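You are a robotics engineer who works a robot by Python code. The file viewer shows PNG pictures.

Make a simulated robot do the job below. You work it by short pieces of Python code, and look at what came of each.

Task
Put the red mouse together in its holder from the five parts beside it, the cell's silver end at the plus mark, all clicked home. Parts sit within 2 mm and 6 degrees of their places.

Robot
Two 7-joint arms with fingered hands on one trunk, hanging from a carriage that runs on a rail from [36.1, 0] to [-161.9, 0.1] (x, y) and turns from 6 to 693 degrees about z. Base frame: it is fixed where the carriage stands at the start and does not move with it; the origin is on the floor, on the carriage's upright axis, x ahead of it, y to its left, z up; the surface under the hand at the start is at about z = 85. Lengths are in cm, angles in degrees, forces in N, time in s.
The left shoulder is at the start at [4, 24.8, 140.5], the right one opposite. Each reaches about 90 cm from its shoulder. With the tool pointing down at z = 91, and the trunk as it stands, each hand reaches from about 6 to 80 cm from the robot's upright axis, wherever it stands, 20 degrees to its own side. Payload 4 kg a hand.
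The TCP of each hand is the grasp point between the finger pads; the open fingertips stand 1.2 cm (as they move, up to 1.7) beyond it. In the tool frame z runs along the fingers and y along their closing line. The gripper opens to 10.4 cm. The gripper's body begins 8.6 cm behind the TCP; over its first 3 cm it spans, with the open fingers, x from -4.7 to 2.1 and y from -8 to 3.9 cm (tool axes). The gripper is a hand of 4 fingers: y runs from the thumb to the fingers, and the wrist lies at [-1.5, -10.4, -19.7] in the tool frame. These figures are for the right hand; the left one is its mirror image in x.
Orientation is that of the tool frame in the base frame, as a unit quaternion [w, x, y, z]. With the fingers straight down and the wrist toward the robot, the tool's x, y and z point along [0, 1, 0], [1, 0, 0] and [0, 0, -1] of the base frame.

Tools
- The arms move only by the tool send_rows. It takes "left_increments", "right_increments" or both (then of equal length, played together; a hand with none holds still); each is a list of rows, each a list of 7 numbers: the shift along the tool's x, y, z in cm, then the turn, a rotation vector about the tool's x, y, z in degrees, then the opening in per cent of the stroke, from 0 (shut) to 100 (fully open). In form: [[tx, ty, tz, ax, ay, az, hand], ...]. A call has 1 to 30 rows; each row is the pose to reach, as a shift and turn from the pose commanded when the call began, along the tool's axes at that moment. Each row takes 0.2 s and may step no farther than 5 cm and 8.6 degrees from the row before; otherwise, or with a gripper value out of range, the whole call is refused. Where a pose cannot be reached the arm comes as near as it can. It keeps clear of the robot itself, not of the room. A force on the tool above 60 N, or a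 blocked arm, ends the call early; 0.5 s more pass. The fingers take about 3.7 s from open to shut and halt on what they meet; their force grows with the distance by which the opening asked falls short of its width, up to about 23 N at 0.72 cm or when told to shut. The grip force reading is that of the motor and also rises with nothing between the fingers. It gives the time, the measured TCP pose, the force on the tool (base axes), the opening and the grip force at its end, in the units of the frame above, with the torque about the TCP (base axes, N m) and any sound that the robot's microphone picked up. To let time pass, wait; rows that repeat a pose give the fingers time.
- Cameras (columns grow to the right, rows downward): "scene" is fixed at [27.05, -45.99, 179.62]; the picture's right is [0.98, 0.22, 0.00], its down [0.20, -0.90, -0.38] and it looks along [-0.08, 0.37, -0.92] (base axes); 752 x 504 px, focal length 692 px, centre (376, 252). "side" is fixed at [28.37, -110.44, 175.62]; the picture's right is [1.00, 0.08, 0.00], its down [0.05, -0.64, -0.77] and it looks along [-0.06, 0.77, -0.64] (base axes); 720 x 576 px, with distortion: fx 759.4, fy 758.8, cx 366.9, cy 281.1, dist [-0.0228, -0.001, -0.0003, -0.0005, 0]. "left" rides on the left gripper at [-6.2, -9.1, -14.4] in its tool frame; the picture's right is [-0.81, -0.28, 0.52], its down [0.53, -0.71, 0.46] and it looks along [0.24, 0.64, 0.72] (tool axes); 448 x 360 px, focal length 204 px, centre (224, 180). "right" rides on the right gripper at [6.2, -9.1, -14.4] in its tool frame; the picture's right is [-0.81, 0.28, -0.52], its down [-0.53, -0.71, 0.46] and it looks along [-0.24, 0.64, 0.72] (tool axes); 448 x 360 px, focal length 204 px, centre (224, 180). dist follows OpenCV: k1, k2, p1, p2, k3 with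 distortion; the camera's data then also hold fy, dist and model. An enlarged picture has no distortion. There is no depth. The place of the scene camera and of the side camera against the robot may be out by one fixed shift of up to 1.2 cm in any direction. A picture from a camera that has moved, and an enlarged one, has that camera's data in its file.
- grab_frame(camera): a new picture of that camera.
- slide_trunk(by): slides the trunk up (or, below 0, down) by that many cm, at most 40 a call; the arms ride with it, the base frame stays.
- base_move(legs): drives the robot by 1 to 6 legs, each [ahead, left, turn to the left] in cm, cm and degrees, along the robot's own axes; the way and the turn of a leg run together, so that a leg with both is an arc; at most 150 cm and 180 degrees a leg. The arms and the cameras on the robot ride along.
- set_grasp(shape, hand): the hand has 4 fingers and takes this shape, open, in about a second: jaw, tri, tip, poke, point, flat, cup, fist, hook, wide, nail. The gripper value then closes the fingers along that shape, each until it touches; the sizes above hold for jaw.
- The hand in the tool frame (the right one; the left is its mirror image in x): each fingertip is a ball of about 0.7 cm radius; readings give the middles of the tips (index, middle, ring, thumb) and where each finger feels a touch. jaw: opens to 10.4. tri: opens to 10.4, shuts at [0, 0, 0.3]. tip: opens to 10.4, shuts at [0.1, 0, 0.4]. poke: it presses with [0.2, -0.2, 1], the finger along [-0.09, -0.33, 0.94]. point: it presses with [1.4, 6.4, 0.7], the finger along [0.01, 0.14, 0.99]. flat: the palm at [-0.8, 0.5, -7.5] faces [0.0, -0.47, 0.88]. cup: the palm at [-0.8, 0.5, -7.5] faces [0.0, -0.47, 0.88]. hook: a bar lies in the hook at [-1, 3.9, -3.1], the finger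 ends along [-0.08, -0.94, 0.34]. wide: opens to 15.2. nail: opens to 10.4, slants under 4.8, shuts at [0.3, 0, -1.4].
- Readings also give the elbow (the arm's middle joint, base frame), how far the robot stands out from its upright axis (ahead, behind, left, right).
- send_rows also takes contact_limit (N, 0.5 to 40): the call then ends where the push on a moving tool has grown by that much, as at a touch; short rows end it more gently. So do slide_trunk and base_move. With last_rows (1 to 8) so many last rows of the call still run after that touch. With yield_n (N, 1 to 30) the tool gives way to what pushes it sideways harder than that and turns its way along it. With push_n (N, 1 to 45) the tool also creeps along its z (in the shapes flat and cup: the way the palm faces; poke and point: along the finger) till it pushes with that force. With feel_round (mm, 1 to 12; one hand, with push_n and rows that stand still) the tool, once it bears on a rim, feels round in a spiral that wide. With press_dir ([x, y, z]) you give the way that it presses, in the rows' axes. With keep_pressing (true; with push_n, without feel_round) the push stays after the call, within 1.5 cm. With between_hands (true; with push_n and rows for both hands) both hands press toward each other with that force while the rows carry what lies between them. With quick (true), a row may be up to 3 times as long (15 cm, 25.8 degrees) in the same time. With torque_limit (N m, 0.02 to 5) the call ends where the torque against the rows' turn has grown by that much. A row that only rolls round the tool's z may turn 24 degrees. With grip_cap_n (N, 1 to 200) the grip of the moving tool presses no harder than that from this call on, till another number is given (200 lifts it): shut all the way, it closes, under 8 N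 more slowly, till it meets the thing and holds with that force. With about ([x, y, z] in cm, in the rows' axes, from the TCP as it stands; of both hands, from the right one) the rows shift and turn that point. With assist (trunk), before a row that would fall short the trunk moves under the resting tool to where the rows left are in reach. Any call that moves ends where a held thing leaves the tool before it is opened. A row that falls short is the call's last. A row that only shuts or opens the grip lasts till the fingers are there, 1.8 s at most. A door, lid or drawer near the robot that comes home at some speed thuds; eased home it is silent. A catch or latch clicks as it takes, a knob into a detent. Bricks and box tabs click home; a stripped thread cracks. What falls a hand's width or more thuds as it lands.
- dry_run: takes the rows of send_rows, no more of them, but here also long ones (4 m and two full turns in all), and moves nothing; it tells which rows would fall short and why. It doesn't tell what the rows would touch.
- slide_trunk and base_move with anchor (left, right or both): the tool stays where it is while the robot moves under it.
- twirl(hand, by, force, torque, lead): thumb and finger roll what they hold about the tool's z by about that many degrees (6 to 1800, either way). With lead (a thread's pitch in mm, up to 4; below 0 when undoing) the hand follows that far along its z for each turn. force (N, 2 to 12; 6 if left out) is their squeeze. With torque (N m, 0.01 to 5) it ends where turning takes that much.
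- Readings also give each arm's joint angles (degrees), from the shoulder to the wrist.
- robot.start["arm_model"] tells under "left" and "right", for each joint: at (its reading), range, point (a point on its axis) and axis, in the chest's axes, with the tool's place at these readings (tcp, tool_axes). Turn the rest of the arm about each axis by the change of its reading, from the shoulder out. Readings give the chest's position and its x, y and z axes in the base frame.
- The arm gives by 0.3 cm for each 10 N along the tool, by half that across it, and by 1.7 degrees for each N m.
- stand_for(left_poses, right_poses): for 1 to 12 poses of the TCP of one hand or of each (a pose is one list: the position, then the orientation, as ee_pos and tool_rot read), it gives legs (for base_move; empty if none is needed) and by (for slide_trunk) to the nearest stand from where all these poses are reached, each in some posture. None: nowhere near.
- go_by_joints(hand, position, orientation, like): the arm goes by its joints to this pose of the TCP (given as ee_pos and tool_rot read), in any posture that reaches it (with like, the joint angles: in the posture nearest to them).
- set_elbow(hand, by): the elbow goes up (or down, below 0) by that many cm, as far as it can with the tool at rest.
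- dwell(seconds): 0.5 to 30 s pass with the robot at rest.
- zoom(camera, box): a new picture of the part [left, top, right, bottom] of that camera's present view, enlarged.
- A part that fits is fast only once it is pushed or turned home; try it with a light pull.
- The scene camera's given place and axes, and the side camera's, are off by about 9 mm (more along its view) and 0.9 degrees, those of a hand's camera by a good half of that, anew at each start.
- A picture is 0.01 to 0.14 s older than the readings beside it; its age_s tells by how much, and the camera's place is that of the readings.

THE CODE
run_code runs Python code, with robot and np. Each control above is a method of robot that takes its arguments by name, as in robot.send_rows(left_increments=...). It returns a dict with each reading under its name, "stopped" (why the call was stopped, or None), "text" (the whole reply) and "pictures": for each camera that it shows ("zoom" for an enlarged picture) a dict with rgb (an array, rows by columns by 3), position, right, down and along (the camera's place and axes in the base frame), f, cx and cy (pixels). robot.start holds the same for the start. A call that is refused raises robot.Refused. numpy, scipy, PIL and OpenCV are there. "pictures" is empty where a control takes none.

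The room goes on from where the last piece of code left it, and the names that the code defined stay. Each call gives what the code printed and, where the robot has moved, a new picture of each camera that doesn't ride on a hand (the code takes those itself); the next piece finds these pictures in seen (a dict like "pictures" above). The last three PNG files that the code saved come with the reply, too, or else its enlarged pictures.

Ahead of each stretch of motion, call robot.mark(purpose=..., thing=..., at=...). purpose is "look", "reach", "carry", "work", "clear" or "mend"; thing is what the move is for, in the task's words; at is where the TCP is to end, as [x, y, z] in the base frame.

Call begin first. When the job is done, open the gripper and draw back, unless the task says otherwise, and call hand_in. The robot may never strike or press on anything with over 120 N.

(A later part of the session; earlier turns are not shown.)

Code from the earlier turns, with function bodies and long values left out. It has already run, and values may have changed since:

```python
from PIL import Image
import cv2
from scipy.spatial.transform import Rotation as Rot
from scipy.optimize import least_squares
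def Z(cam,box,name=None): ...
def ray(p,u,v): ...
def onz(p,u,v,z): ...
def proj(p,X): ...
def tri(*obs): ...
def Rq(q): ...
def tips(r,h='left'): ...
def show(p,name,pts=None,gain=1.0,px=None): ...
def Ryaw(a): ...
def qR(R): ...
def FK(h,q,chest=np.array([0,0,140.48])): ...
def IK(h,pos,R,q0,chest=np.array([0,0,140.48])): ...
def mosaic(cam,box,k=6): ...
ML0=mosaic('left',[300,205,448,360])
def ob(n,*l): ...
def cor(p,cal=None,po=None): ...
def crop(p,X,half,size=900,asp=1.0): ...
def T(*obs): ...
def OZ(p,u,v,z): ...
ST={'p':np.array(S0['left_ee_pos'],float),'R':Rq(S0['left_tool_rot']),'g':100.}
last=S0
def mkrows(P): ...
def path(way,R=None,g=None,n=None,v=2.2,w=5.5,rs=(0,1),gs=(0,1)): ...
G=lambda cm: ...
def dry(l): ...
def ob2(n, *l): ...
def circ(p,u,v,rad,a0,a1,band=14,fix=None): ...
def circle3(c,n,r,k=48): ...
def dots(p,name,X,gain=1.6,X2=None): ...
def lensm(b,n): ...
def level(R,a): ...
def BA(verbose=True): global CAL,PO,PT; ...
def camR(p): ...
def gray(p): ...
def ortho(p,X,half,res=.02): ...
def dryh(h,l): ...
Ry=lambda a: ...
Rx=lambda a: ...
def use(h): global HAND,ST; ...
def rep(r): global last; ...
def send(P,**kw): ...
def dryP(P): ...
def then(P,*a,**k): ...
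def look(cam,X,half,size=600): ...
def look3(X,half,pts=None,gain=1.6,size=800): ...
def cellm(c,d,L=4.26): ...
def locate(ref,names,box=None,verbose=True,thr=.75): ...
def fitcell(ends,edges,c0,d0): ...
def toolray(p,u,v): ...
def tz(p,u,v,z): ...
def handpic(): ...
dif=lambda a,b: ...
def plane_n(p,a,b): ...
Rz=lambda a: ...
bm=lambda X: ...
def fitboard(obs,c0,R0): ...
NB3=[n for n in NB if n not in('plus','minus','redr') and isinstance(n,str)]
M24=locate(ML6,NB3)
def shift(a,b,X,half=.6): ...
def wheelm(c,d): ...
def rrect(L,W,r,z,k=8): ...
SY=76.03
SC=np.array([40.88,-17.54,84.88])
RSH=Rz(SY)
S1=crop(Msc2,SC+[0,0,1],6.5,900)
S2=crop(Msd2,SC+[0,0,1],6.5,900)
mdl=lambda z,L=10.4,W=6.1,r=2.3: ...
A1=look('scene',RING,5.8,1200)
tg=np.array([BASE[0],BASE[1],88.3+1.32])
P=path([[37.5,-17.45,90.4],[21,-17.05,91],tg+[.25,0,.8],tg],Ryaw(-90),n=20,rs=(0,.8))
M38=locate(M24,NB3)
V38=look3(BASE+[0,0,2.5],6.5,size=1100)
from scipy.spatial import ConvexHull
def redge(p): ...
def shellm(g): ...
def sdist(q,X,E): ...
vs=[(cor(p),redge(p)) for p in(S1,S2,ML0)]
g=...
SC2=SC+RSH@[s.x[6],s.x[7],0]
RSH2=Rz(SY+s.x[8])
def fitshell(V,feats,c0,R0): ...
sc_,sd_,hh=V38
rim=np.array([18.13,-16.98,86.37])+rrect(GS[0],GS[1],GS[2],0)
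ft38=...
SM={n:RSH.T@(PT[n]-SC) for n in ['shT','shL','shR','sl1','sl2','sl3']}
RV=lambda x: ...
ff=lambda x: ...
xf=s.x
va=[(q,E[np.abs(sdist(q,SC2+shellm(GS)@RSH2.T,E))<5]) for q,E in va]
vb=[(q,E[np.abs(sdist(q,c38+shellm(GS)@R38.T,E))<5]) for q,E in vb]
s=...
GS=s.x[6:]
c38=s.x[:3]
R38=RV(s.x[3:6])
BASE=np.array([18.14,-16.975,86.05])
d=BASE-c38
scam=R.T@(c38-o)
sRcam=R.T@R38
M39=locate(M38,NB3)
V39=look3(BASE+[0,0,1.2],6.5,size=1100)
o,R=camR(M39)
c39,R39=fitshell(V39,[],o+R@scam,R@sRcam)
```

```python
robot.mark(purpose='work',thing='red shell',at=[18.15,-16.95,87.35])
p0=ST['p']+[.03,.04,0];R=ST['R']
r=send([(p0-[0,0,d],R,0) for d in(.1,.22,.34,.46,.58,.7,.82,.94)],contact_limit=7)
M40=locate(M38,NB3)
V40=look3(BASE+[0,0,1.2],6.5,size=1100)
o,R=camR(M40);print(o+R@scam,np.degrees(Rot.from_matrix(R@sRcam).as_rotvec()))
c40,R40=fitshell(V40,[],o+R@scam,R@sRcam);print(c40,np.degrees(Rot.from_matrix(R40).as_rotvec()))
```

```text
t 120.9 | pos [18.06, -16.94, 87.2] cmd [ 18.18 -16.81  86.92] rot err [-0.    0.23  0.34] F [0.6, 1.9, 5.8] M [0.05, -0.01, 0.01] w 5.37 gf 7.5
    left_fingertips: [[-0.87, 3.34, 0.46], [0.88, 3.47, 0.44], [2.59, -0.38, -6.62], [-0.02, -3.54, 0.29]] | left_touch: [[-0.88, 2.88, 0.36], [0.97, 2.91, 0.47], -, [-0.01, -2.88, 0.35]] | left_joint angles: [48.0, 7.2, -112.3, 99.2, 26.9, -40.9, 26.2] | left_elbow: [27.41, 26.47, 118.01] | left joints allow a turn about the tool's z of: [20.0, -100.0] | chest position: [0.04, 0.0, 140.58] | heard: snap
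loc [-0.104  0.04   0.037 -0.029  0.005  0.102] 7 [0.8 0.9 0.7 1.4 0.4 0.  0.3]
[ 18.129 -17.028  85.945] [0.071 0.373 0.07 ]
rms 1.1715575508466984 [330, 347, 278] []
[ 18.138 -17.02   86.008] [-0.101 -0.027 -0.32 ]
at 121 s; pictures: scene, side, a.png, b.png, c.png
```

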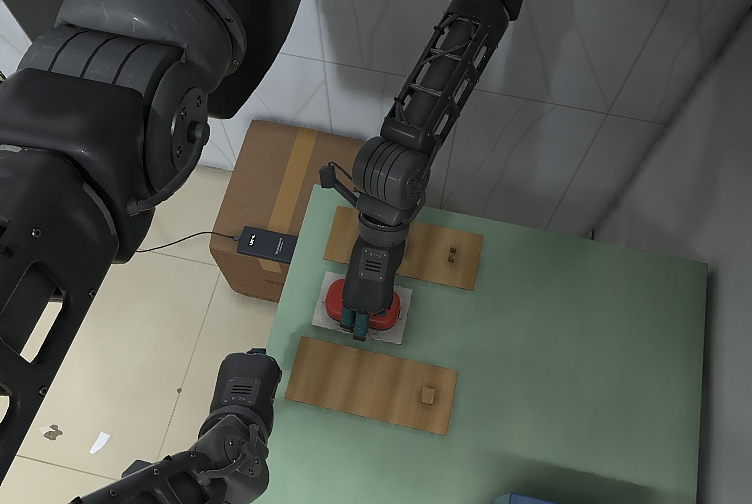

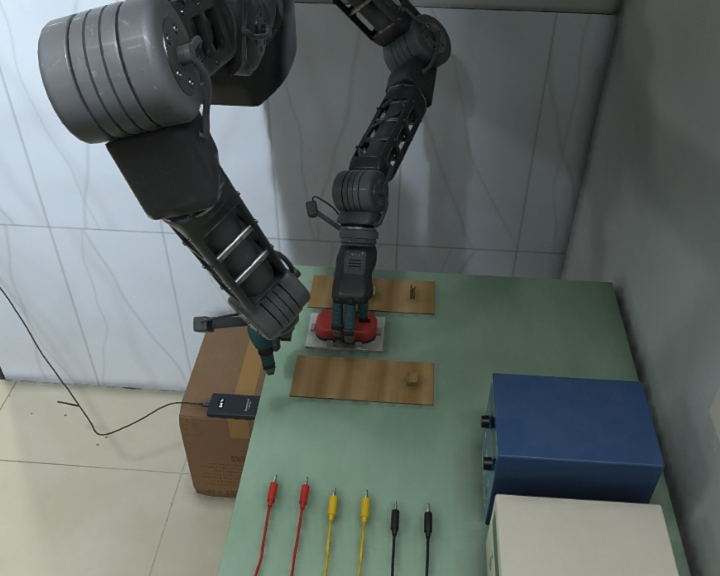

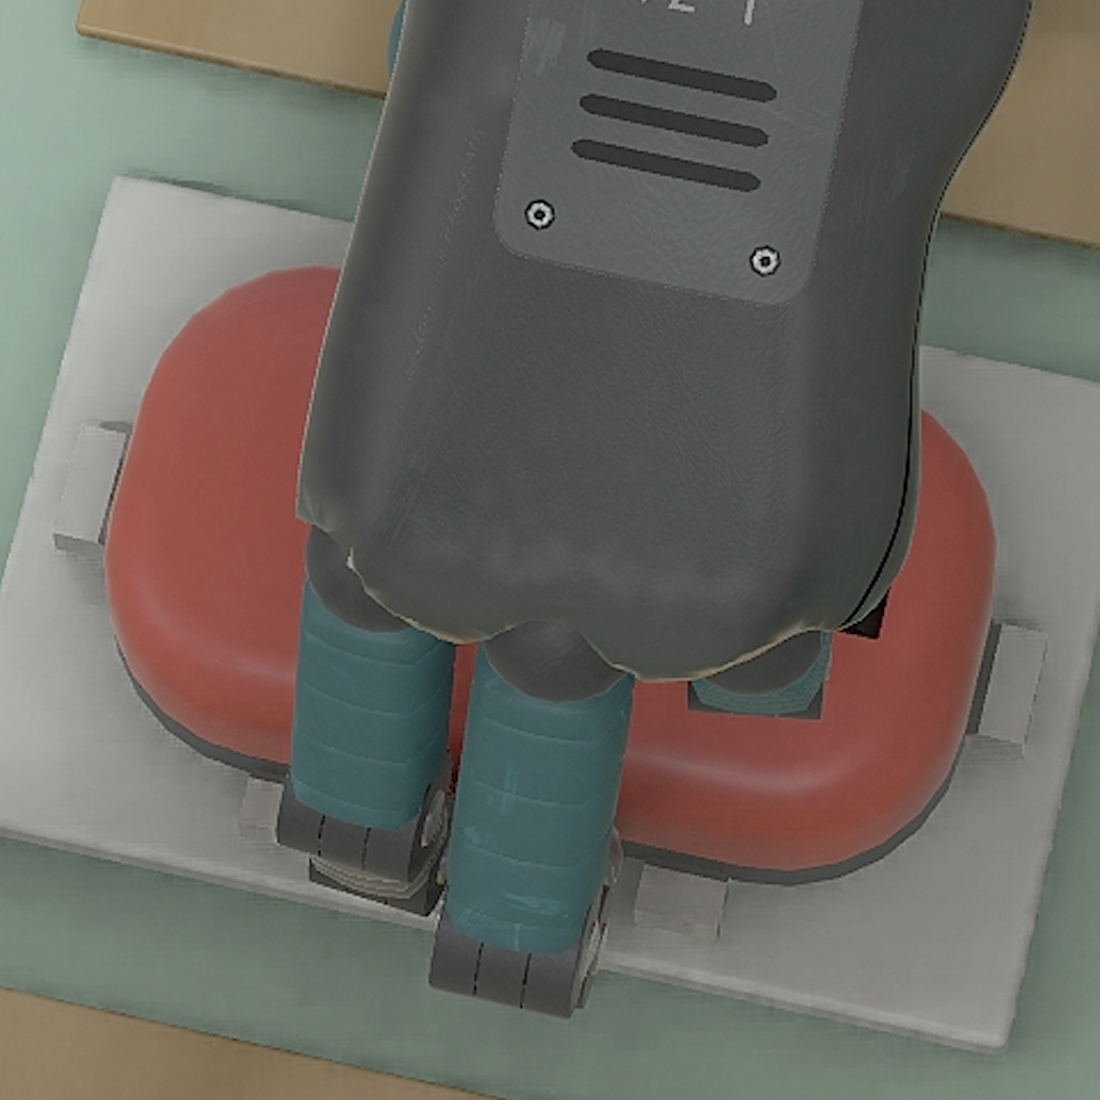

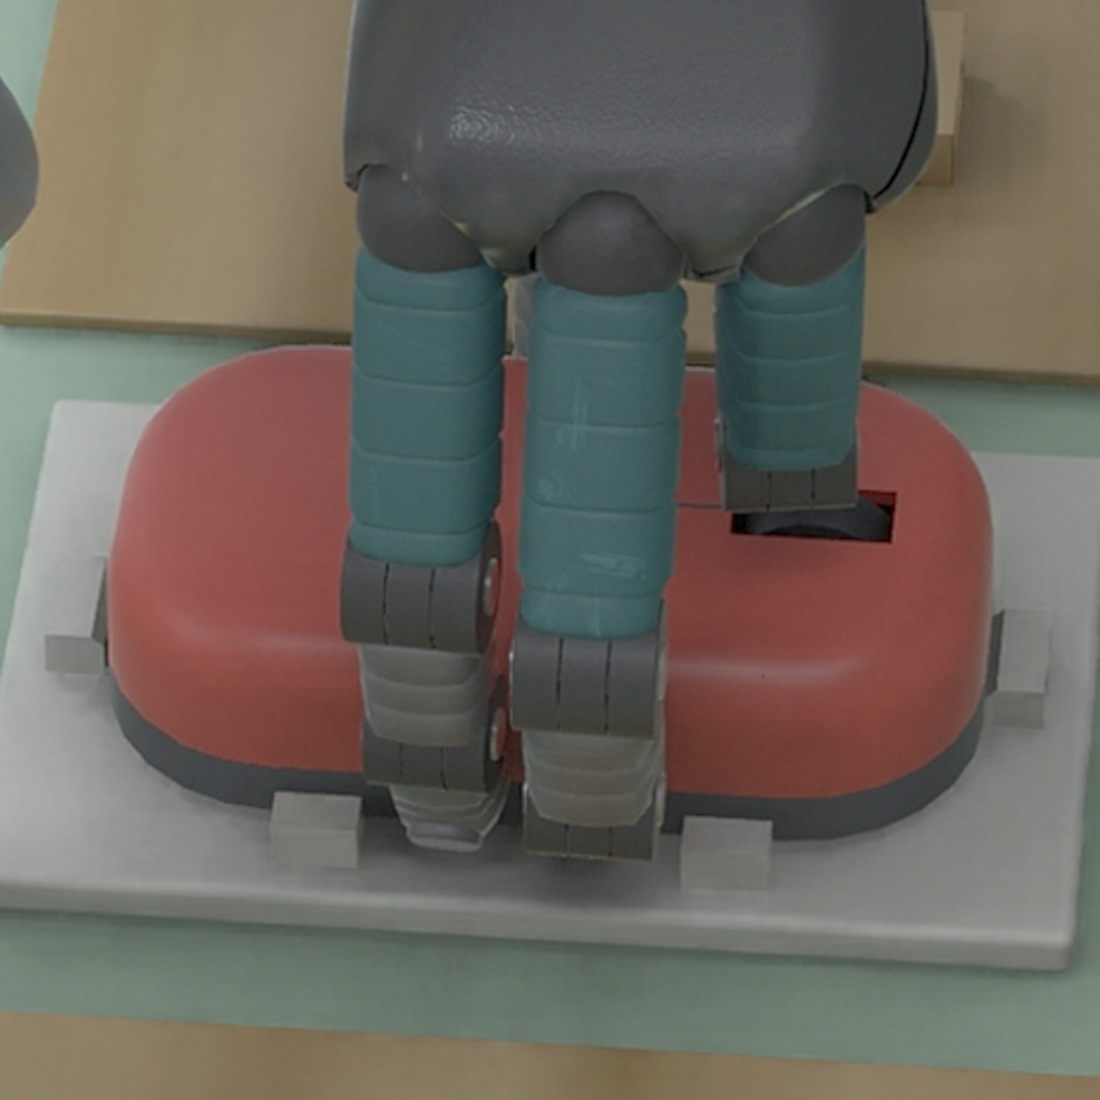

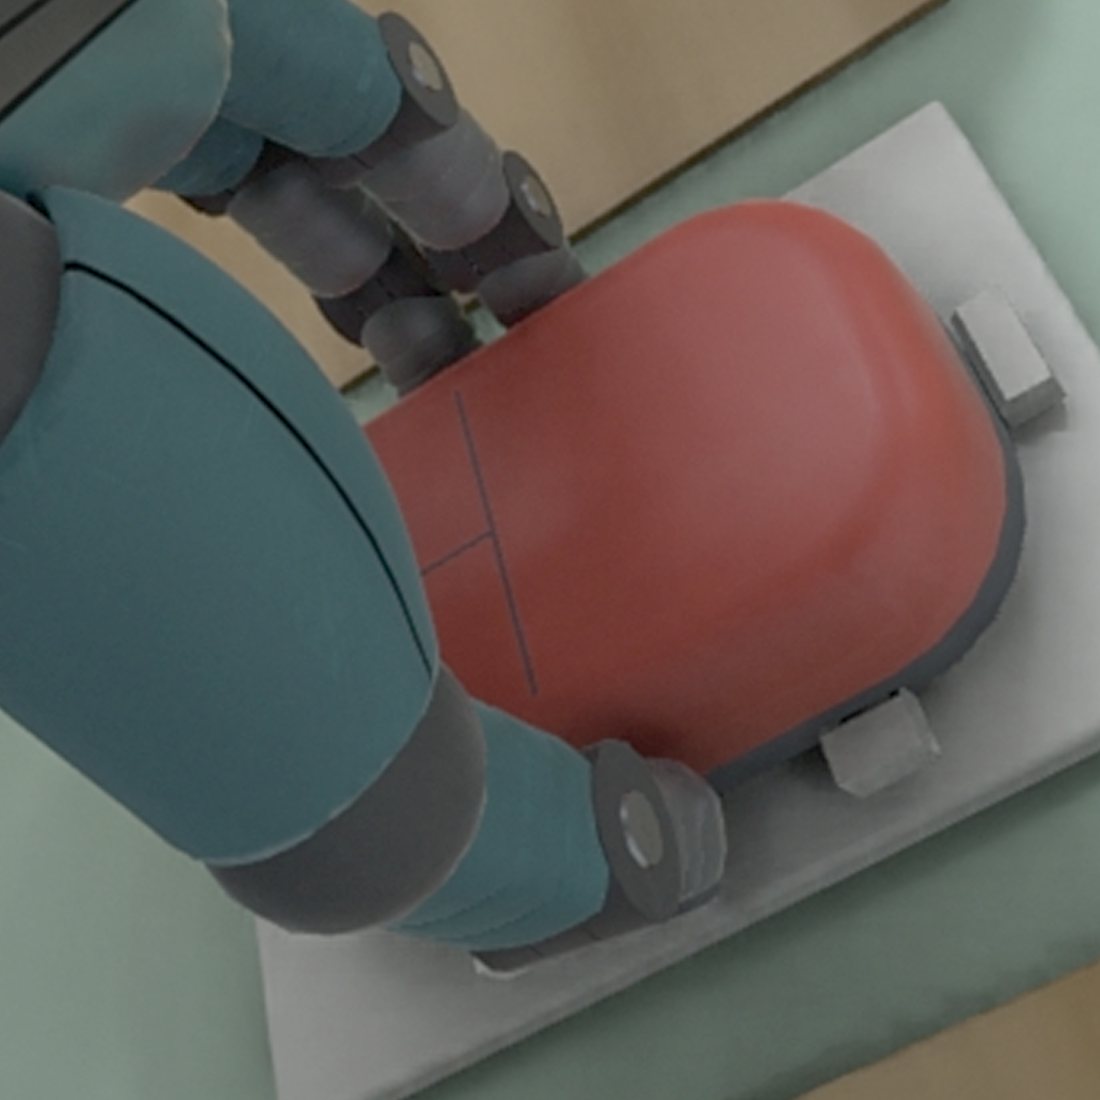

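```python
print(last['text'])
V0=look3(BASE+[0,0,1.2],6.5,size=1000)
p_seat=ST['p'].copy()
robot.mark(purpose='work',thing='red shell',at=list(p_seat+[0,0,0.62]))
r=send(path([p_seat+[0,0,0.62]],n=5))
V1=look3(BASE+[0,0,1.2],6.5,size=1000)
```

```text
time: 120.9
left_ee_pos: [18.06, -16.94, 87.2]
left_tool_rot: [0.0, 1.0, 0.003, -0.002]
left_ft_force: [0.6, 1.9, 5.8]
left_wrist_torque: [0.05, -0.01, 0.01]
left_width: 5.37
left_grip_force: 7.5
left_shape: tri
left_fingertips: [[-0.87, 3.34, 0.46], [0.88, 3.47, 0.44], [2.59, -0.38, -6.62], [-0.02, -3.54, 0.29]]
left_touch: [[-0.88, 2.88, 0.36], [0.97, 2.91, 0.47], -, [-0.01, -2.88, 0.35]]
left_joint angles: [48.0, 7.2, -112.3, 99.2, 26.9, -40.9, 26.2]
left_elbow: [27.41, 26.47, 118.01]
right_ee_pos: [8.98, -34.86, 96.83]
right_tool_rot: [0.002, -0.085, 0.996, 0.0]
right_ft_force: [-0.5, 0.4, -0.1]
right_wrist_torque: [-0.01, 0.03, 0.01]
right_width: 2.98
right_grip_force: 0.1
right_shape: tri
right_fingertips: [[0.96, 2.28, 0.41], [-0.95, 2.2, 0.44], [-2.51, -0.69, -5.62], [0.01, -2.3, 0.33]]
right_joint angles: [-0.6, 111.0, -74.2, 133.7, -41.0, 20.8, 44.4]
right_elbow: [4.67, -56.07, 149.6]
left joints allow a turn about the tool's z of: [20.0, -100.0]
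trunk travel left (down, up): [-52.7, 23.6]
robot x, y, heading: [-0.04, 0.0, -0.2]
stands out: [35.3, 9.4, 32.5, 63.1]
chest position: [0.04, 0.0, 140.58]
chest axes: [[1.0, 0.0, 0.0001], [0.0, 1.0, 0.0], [-0.0001, 0.0, 1.0]]
heard: snap
t 121.9 | pos [18.12, -17.03, 87.57] cmd [ 18.18 -16.81  87.54] rot err [0.11 0.11 0.34] F [-0.3, -0.6, -0.9] M [0.01, -0.01, -0.02] w 5.37 gf 8.0
    left_fingertips: [[-0.87, 3.34, 0.46], [0.88, 3.47, 0.44], [2.59, -0.38, -6.62], [-0.02, -3.54, 0.29]] | left_touch: [[-0.8, 2.84, 0.45], [0.84, 3.04, 0.36], -, [0.0, -2.89, 0.29]] | left_joint angles: [48.3, 7.4, -112.1, 99.9, 27.1, -41.5, 26.3] | left_elbow: [27.46, 26.11, 117.99] | left joints allow a turn about the tool's z of: [30.0, -100.0] | chest position: [0.03, 0.0, 140.57]
at 122 s; pictures: scene, side, a.png, b.png, c.png
```

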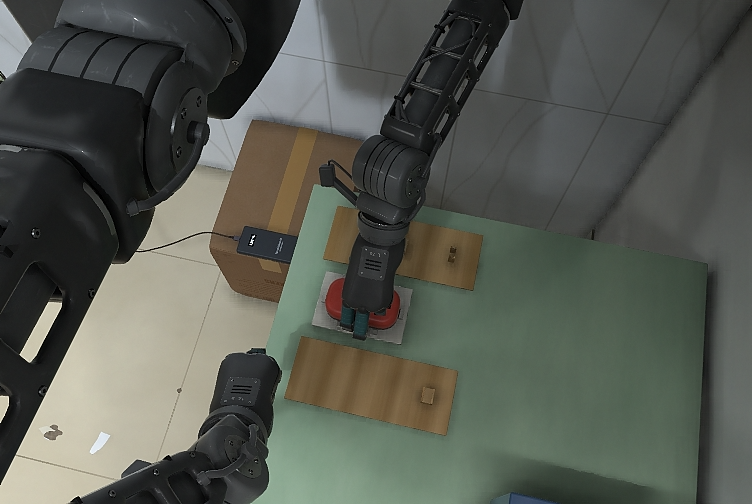

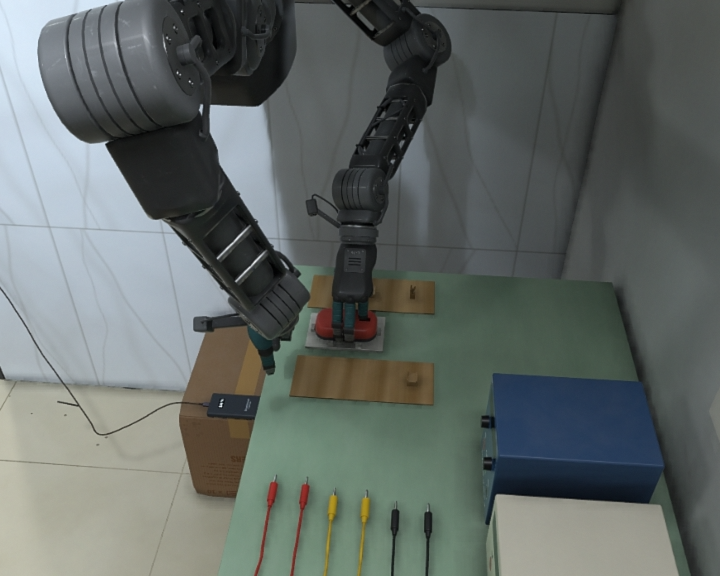

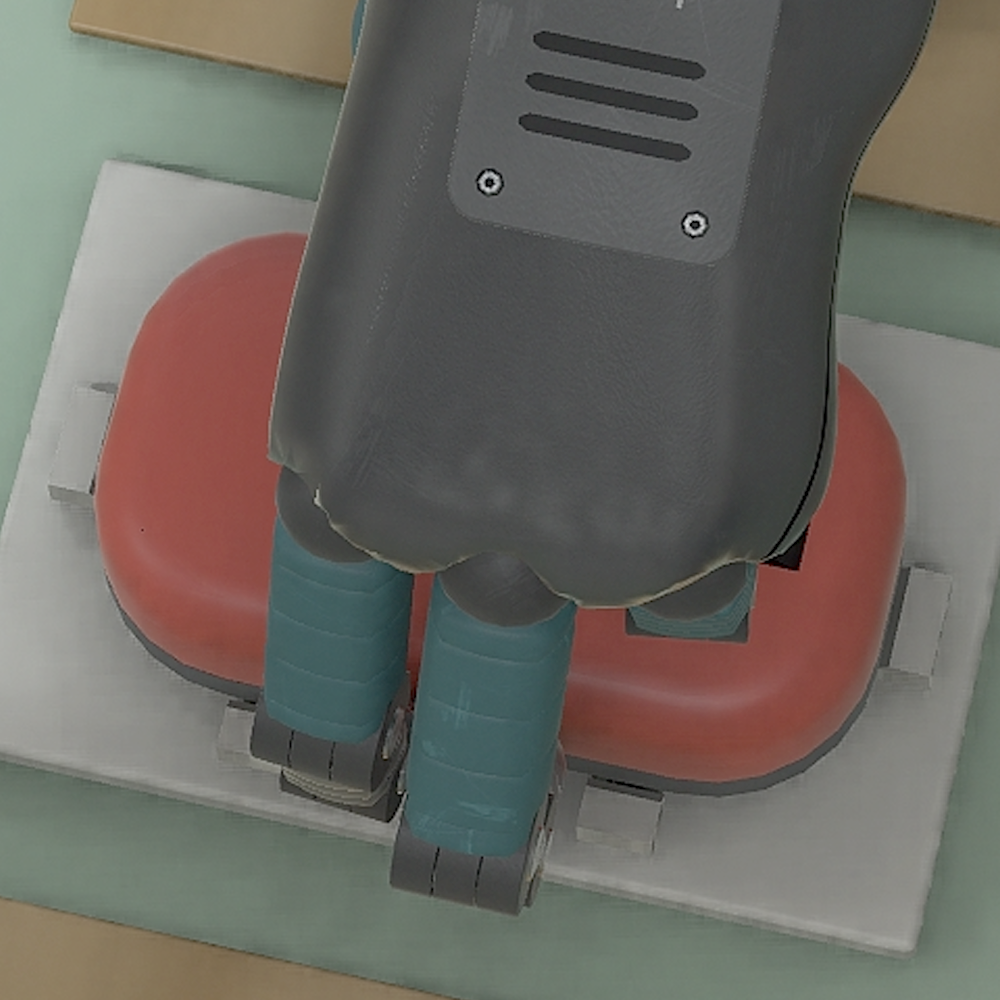

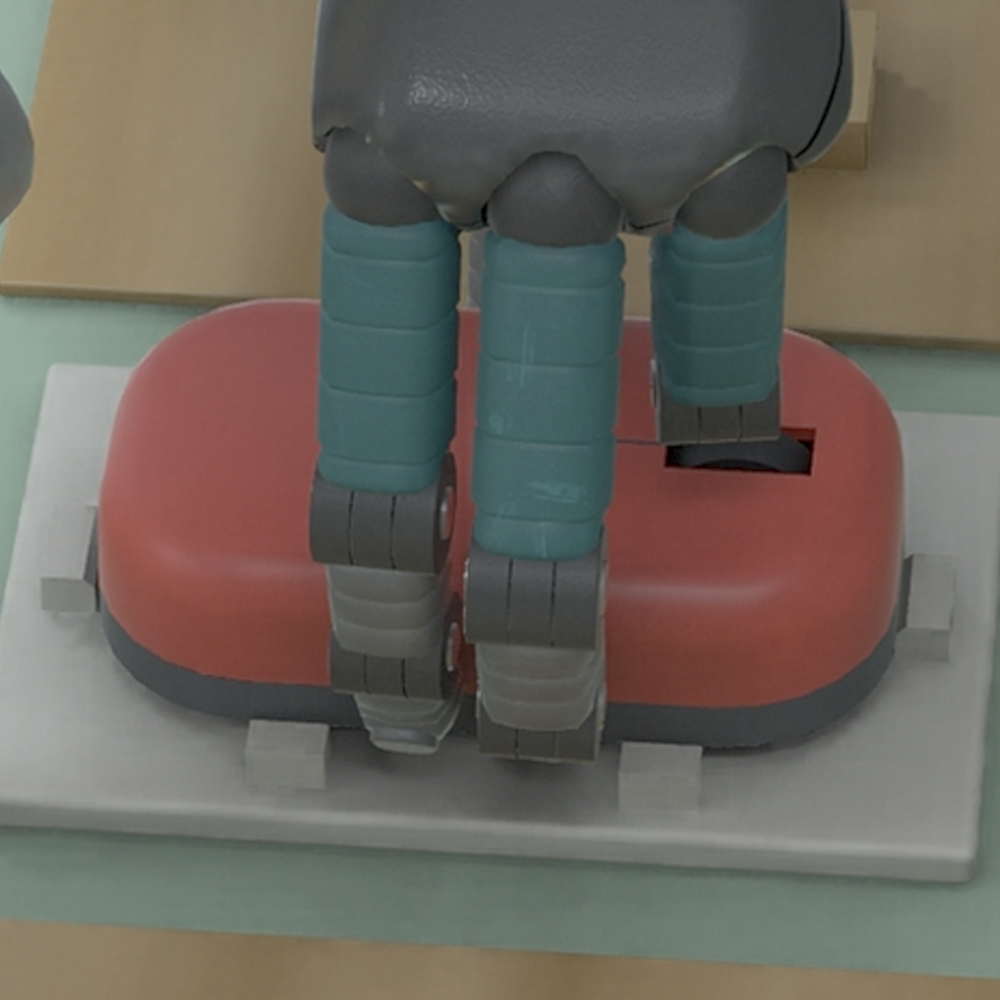

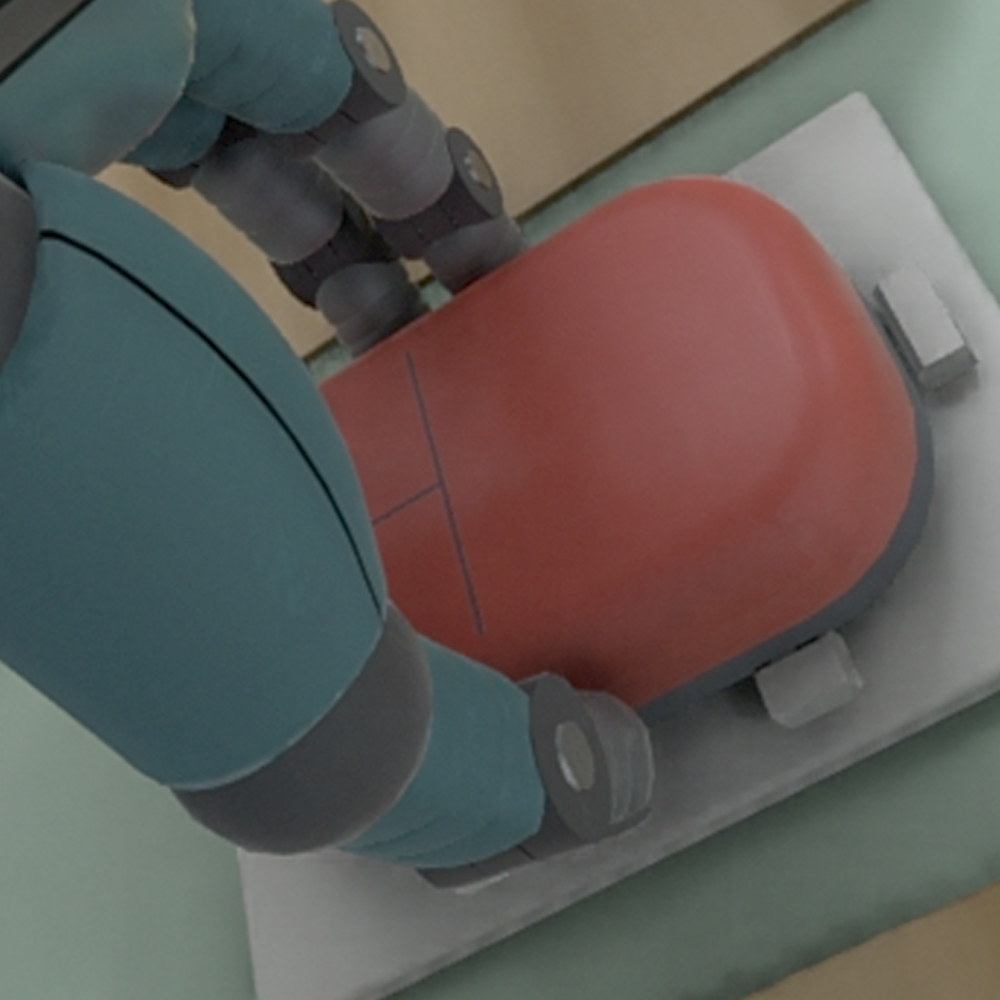

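```python
from PIL import Image
a=V0[1]['rgb'][420:880];b=V1[1]['rgb'][420:880]
Image.fromarray(np.clip(np.vstack([a,b]).astype(float)*1.5,0,255).astype(np.uint8)).save('a.png')
a=V0[2]['rgb'][100:900,500:];b=V1[2]['rgb'][100:900,500:]
Image.fromarray(np.clip(np.hstack([a,b]).astype(float)*1.6,0,255).astype(np.uint8)).save('b.png')
```

```text
at 122 s; pictures: a.png, b.png
```

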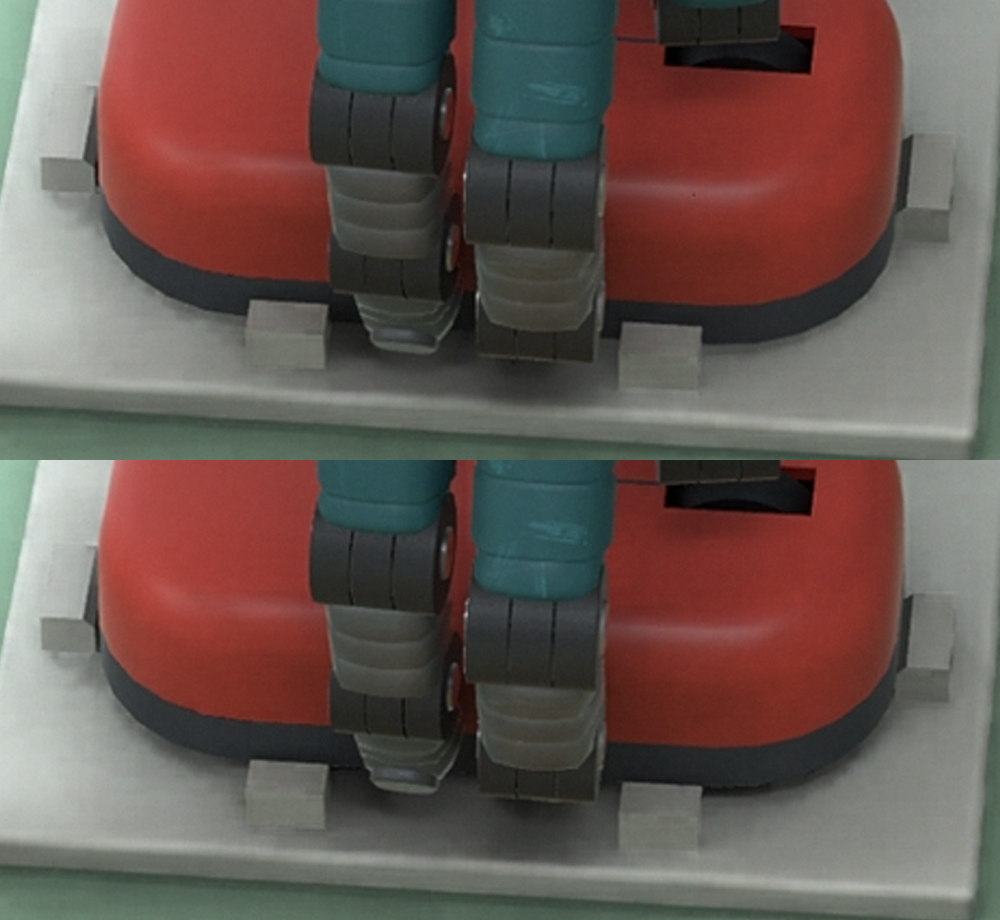

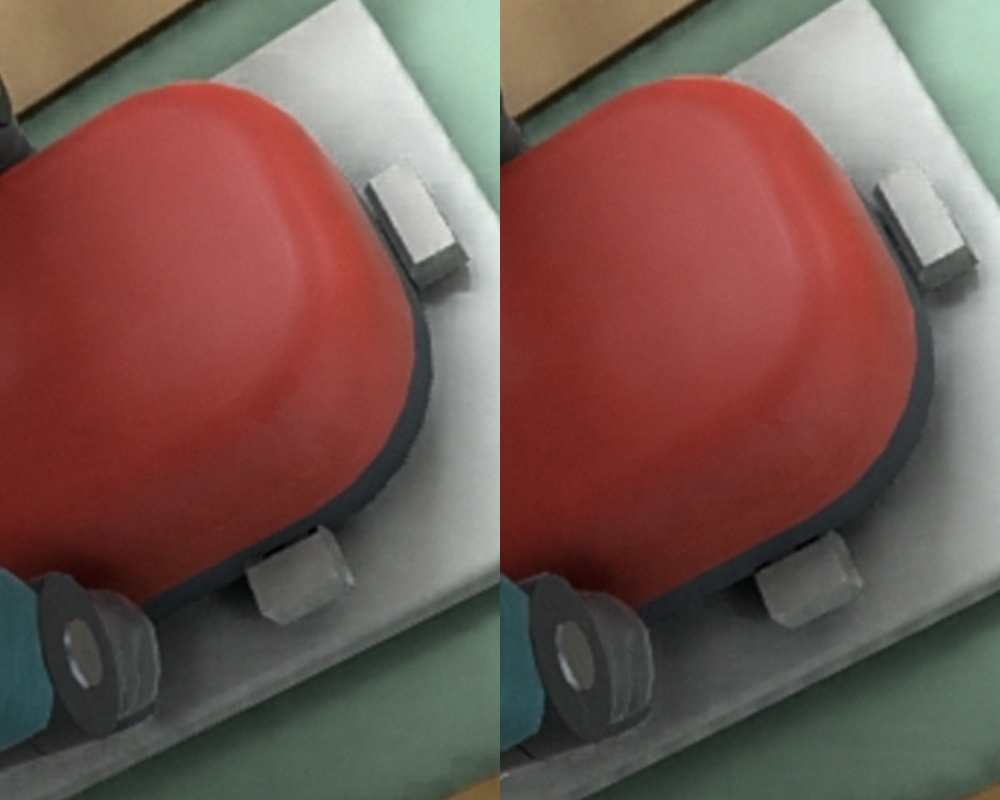

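```python
pd=p_seat+[0,0,0.18]
robot.mark(purpose='work',thing='red mouse',at=list(pd))
r=send(path([pd],n=4))
if r['left_ee_pos'][2]<87.33:
    end=np.array([22,-6,101.])
    robot.mark(purpose='clear',thing='red mouse',at=list(end))
    r=send([(pd,ST['R'],G(7.2))]*2)
    if r['left_width']>6.3:
        P=path([pd+[0,0,3.5],pd+[0.8,2,8],end],g=100,n=10,gs=(0.2,1))
        r=send(P)
o=[look(c,BASE+[0,0,1.2],7,1100) for c in ('scene','side')]
for p,n in zip(o,'ab'): show(cor(p),n+'.png',None,1.4)
```

```text
t 122.8 | pos [18.17, -17.04, 87.3] cmd [ 18.18 -16.81  87.1 ] rot err [0.11 0.11 0.34] F [0.0, 0.6, 1.6] M [0.02, -0.02, -0.02] w 5.37 gf 8.1
    left_fingertips: [[-0.87, 3.34, 0.46], [0.88, 3.47, 0.44], [2.59, -0.38, -6.62], [-0.02, -3.54, 0.29]] | left_touch: [[-0.82, 2.85, 0.38], [0.94, 2.99, 0.43], -, [0.05, -2.9, 0.38]] | left_joint angles: [48.0, 7.3, -112.2, 99.4, 26.9, -41.2, 26.1] | left_elbow: [27.57, 26.14, 117.87] | left joints allow a turn about the tool's z of: [20.0, -100.0] | chest position: [0.03, 0.0, 140.58]
t 124.0 | pos [18.18, -17.03, 87.29] cmd [ 18.18 -16.81  87.1 ] rot err [0.11 0.11 0.34] F [0.2, -0.5, 0.5] M [0.02, 0.02, 0.01] w 7.38 gf 0.0
    left_mean force: [0.0, -0.34, 0.23] | left_fingertips: [[-0.92, 4.32, 0.43], [0.9, 4.31, 0.48], [2.51, -0.72, -5.58], [-0.04, -4.33, 0.34]] | left_joint angles: [48.0, 7.3, -112.2, 99.4, 26.9, -41.1, 26.1] | left_elbow: [27.57, 26.14, 117.87] | left joints allow a turn about the tool's z of: [20.0, -100.0] | chest position: [0.03, 0.0, 140.57]
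t 126.4 | pos [21.57, -7.52, 100.62] cmd [ 22.    -6.   100.62] rot err [-0.23 -0.11  0.34] F [0.4, 0.2, -0.6] M [0.01, -0.01, 0.0] w 10.39 gf 0.0
    left_fingertips: [[-0.93, 5.89, 0.33], [0.84, 5.95, 0.36], [2.51, -0.72, -5.58], [0.03, -5.95, 0.2]] | left_joint angles: [64.9, 26.8, -108.4, 128.1, 39.2, -47.4, 24.4] | left_elbow: [30.91, 36.82, 126.68] | left joints allow a turn about the tool's z of: [210.0, -90.0] | the left forearm leant on something, up to 24 N | chest position: [0.03, -0.17, 140.49] | stops so far: 1 | stopped in row 10 (left hand): the arm was blocked (forearm on something outside); the commanded pose is now the measured one
at 126 s; pictures: scene, side, a.png, b.png
```

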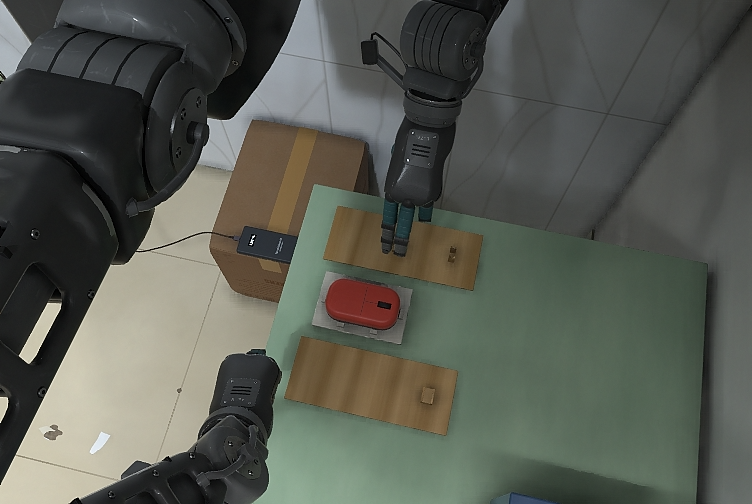

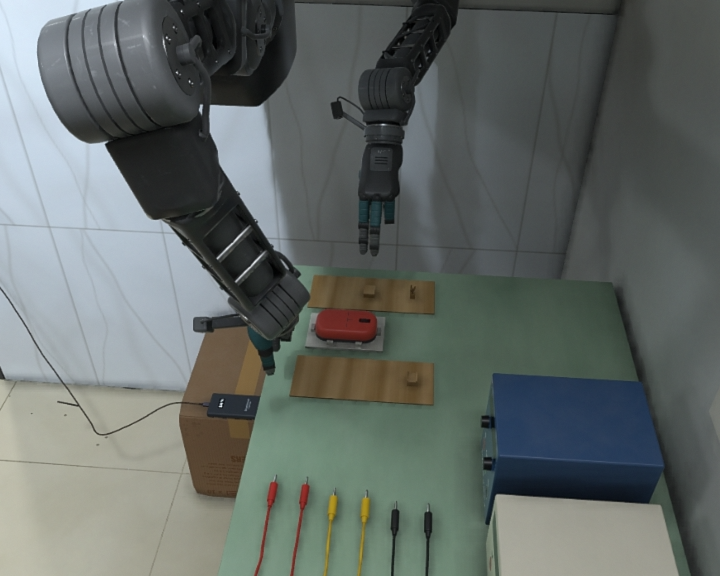

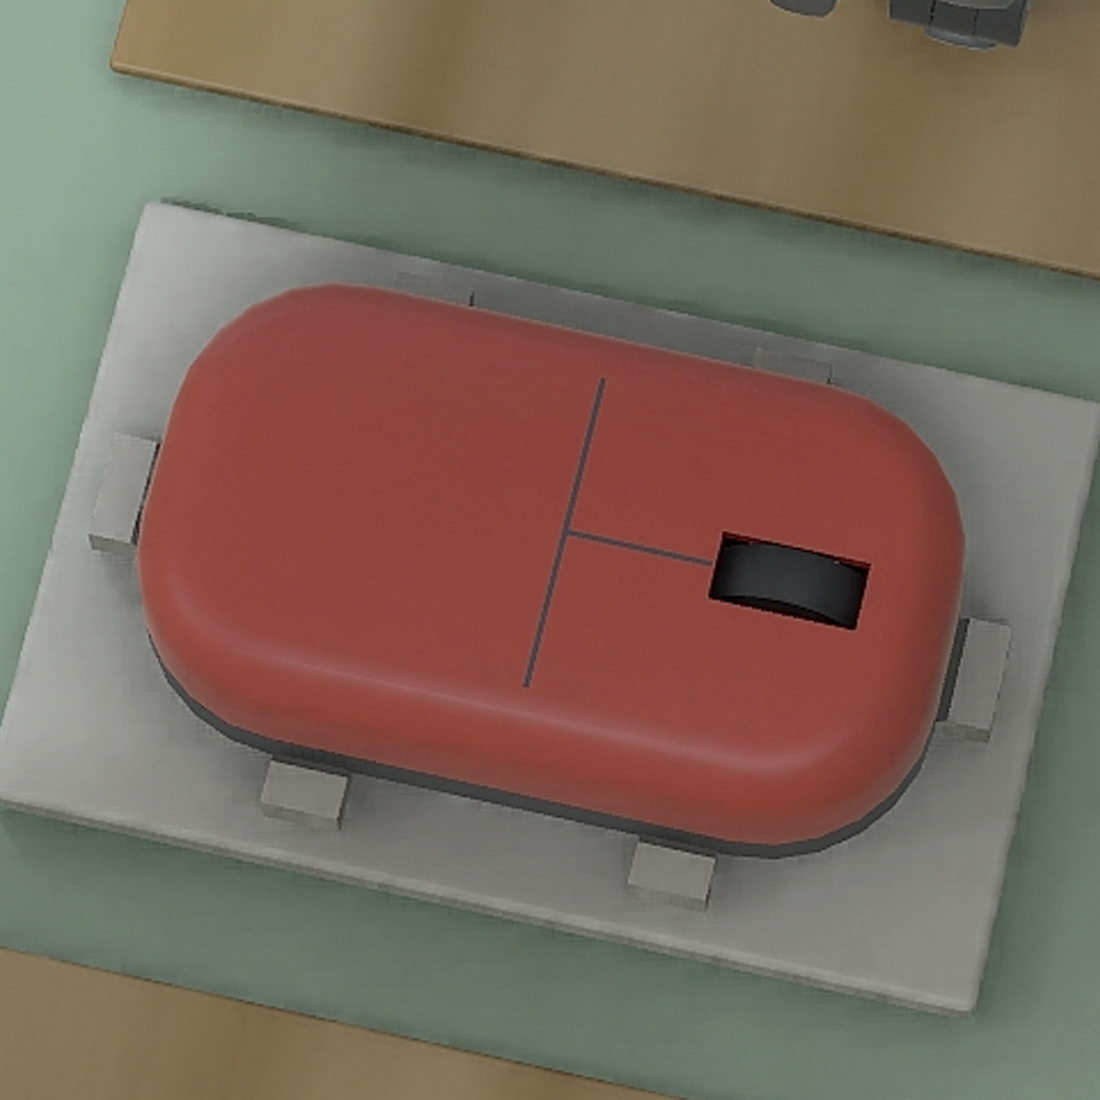

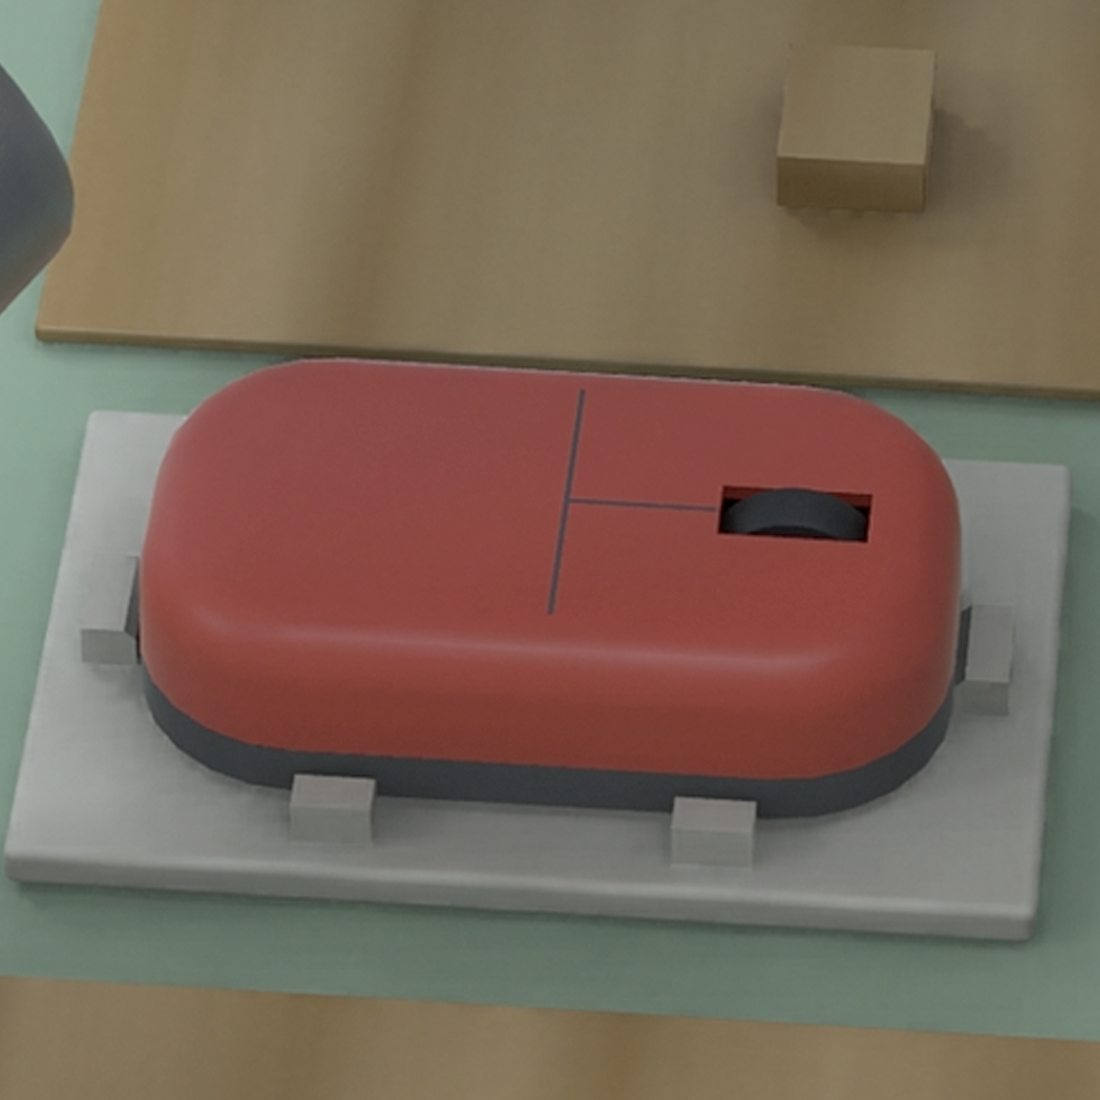

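```python
ST['p']=np.array(r['left_ee_pos'],float);ST['R']=Rq(r['left_tool_rot'])
end=np.array([20.2,-11.8,98.])
robot.mark(purpose='mend',thing='left forearm off the wall',at=list(end))
r=send(path([end],n=6))
print(r['text'])
o=[look(c,BASE+[0,0,1.2],7,1000) for c in ('scene','side')]
for p,n in zip(o,'ab'): show(cor(p),n+'.png',None,1.4)
s0=robot.start['pictures']['side']['rgb'];s1=robot.grab_frame(camera='side')['pictures']['side']['rgb']
Image.fromarray(np.hstack([s0,s1])).save('c.png')
```

```text
t 127.9 | pos [20.16, -11.68, 97.99] cmd [ 20.2 -11.8  98. ] rot err [ 0.11  0.11 -0.  ] F [0.2, -0.3, -0.4] M [0.0, -0.02, -0.01] w 10.39 gf 0.0
    left_fingertips: [[-0.93, 5.89, 0.33], [0.84, 5.95, 0.36], [2.51, -0.72, -5.58], [0.03, -5.95, 0.2]] | left_joint angles: [59.8, 18.5, -108.1, 120.8, 35.3, -48.9, 26.6] | left_elbow: [30.69, 32.37, 123.61] | left joints allow a turn about the tool's z of: [200.0, -120.0] | the left forearm leant on something, up to 9 N | chest position: [-0.01, 0.03, 140.42] | stops so far: 1
time: 127.9
left_ee_pos: [20.16, -11.68, 97.99]
left_tool_rot: [0.001, 1.0, 0.003, 0.0]
left_ft_force: [0.2, -0.3, -0.4]
left_wrist_torque: [0.0, -0.02, -0.01]
left_width: 10.39
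left_grip_force: 0.0
left_shape: tri
left_fingertips: [[-0.93, 5.89, 0.33], [0.84, 5.95, 0.36], [2.51, -0.72, -5.58], [0.03, -5.95, 0.2]]
left_joint angles: [59.8, 18.5, -108.1, 120.8, 35.3, -48.9, 26.6]
left_elbow: [30.69, 32.37, 123.61]
right_ee_pos: [8.85, -34.93, 96.94]
right_tool_rot: [0.002, -0.085, 0.996, 0.0]
right_ft_force: [1.1, 0.2, 0.1]
right_wrist_torque: [0.03, -0.01, 0.01]
right_width: 2.98
right_grip_force: 0.0
right_shape: tri
right_fingertips: [[0.96, 2.28, 0.41], [-0.95, 2.2, 0.44], [-2.51, -0.69, -5.62], [0.01, -2.3, 0.33]]
right_joint angles: [-0.7, 111.0, -74.2, 133.8, -41.0, 20.8, 44.4]
right_elbow: [4.67, -56.07, 149.6]
left joints allow a turn about the tool's z of: [200.0, -120.0]
the left forearm leant on something, up to 9 N
trunk travel left (down, up): [-52.7, 23.6]
robot x, y, heading: [-0.04, 0.0, -0.2]
stands out: [38.9, 9.4, 39.2, 63.1]
chest position: [-0.01, 0.03, 140.42]
chest axes: [[1.0, 0.0, 0.0], [0.0, 1.0, 0.0], [0.0, 0.0, 1.0]]
stops so far: 1
at 128 s; pictures: scene, side, a.png, b.png, c.png
```

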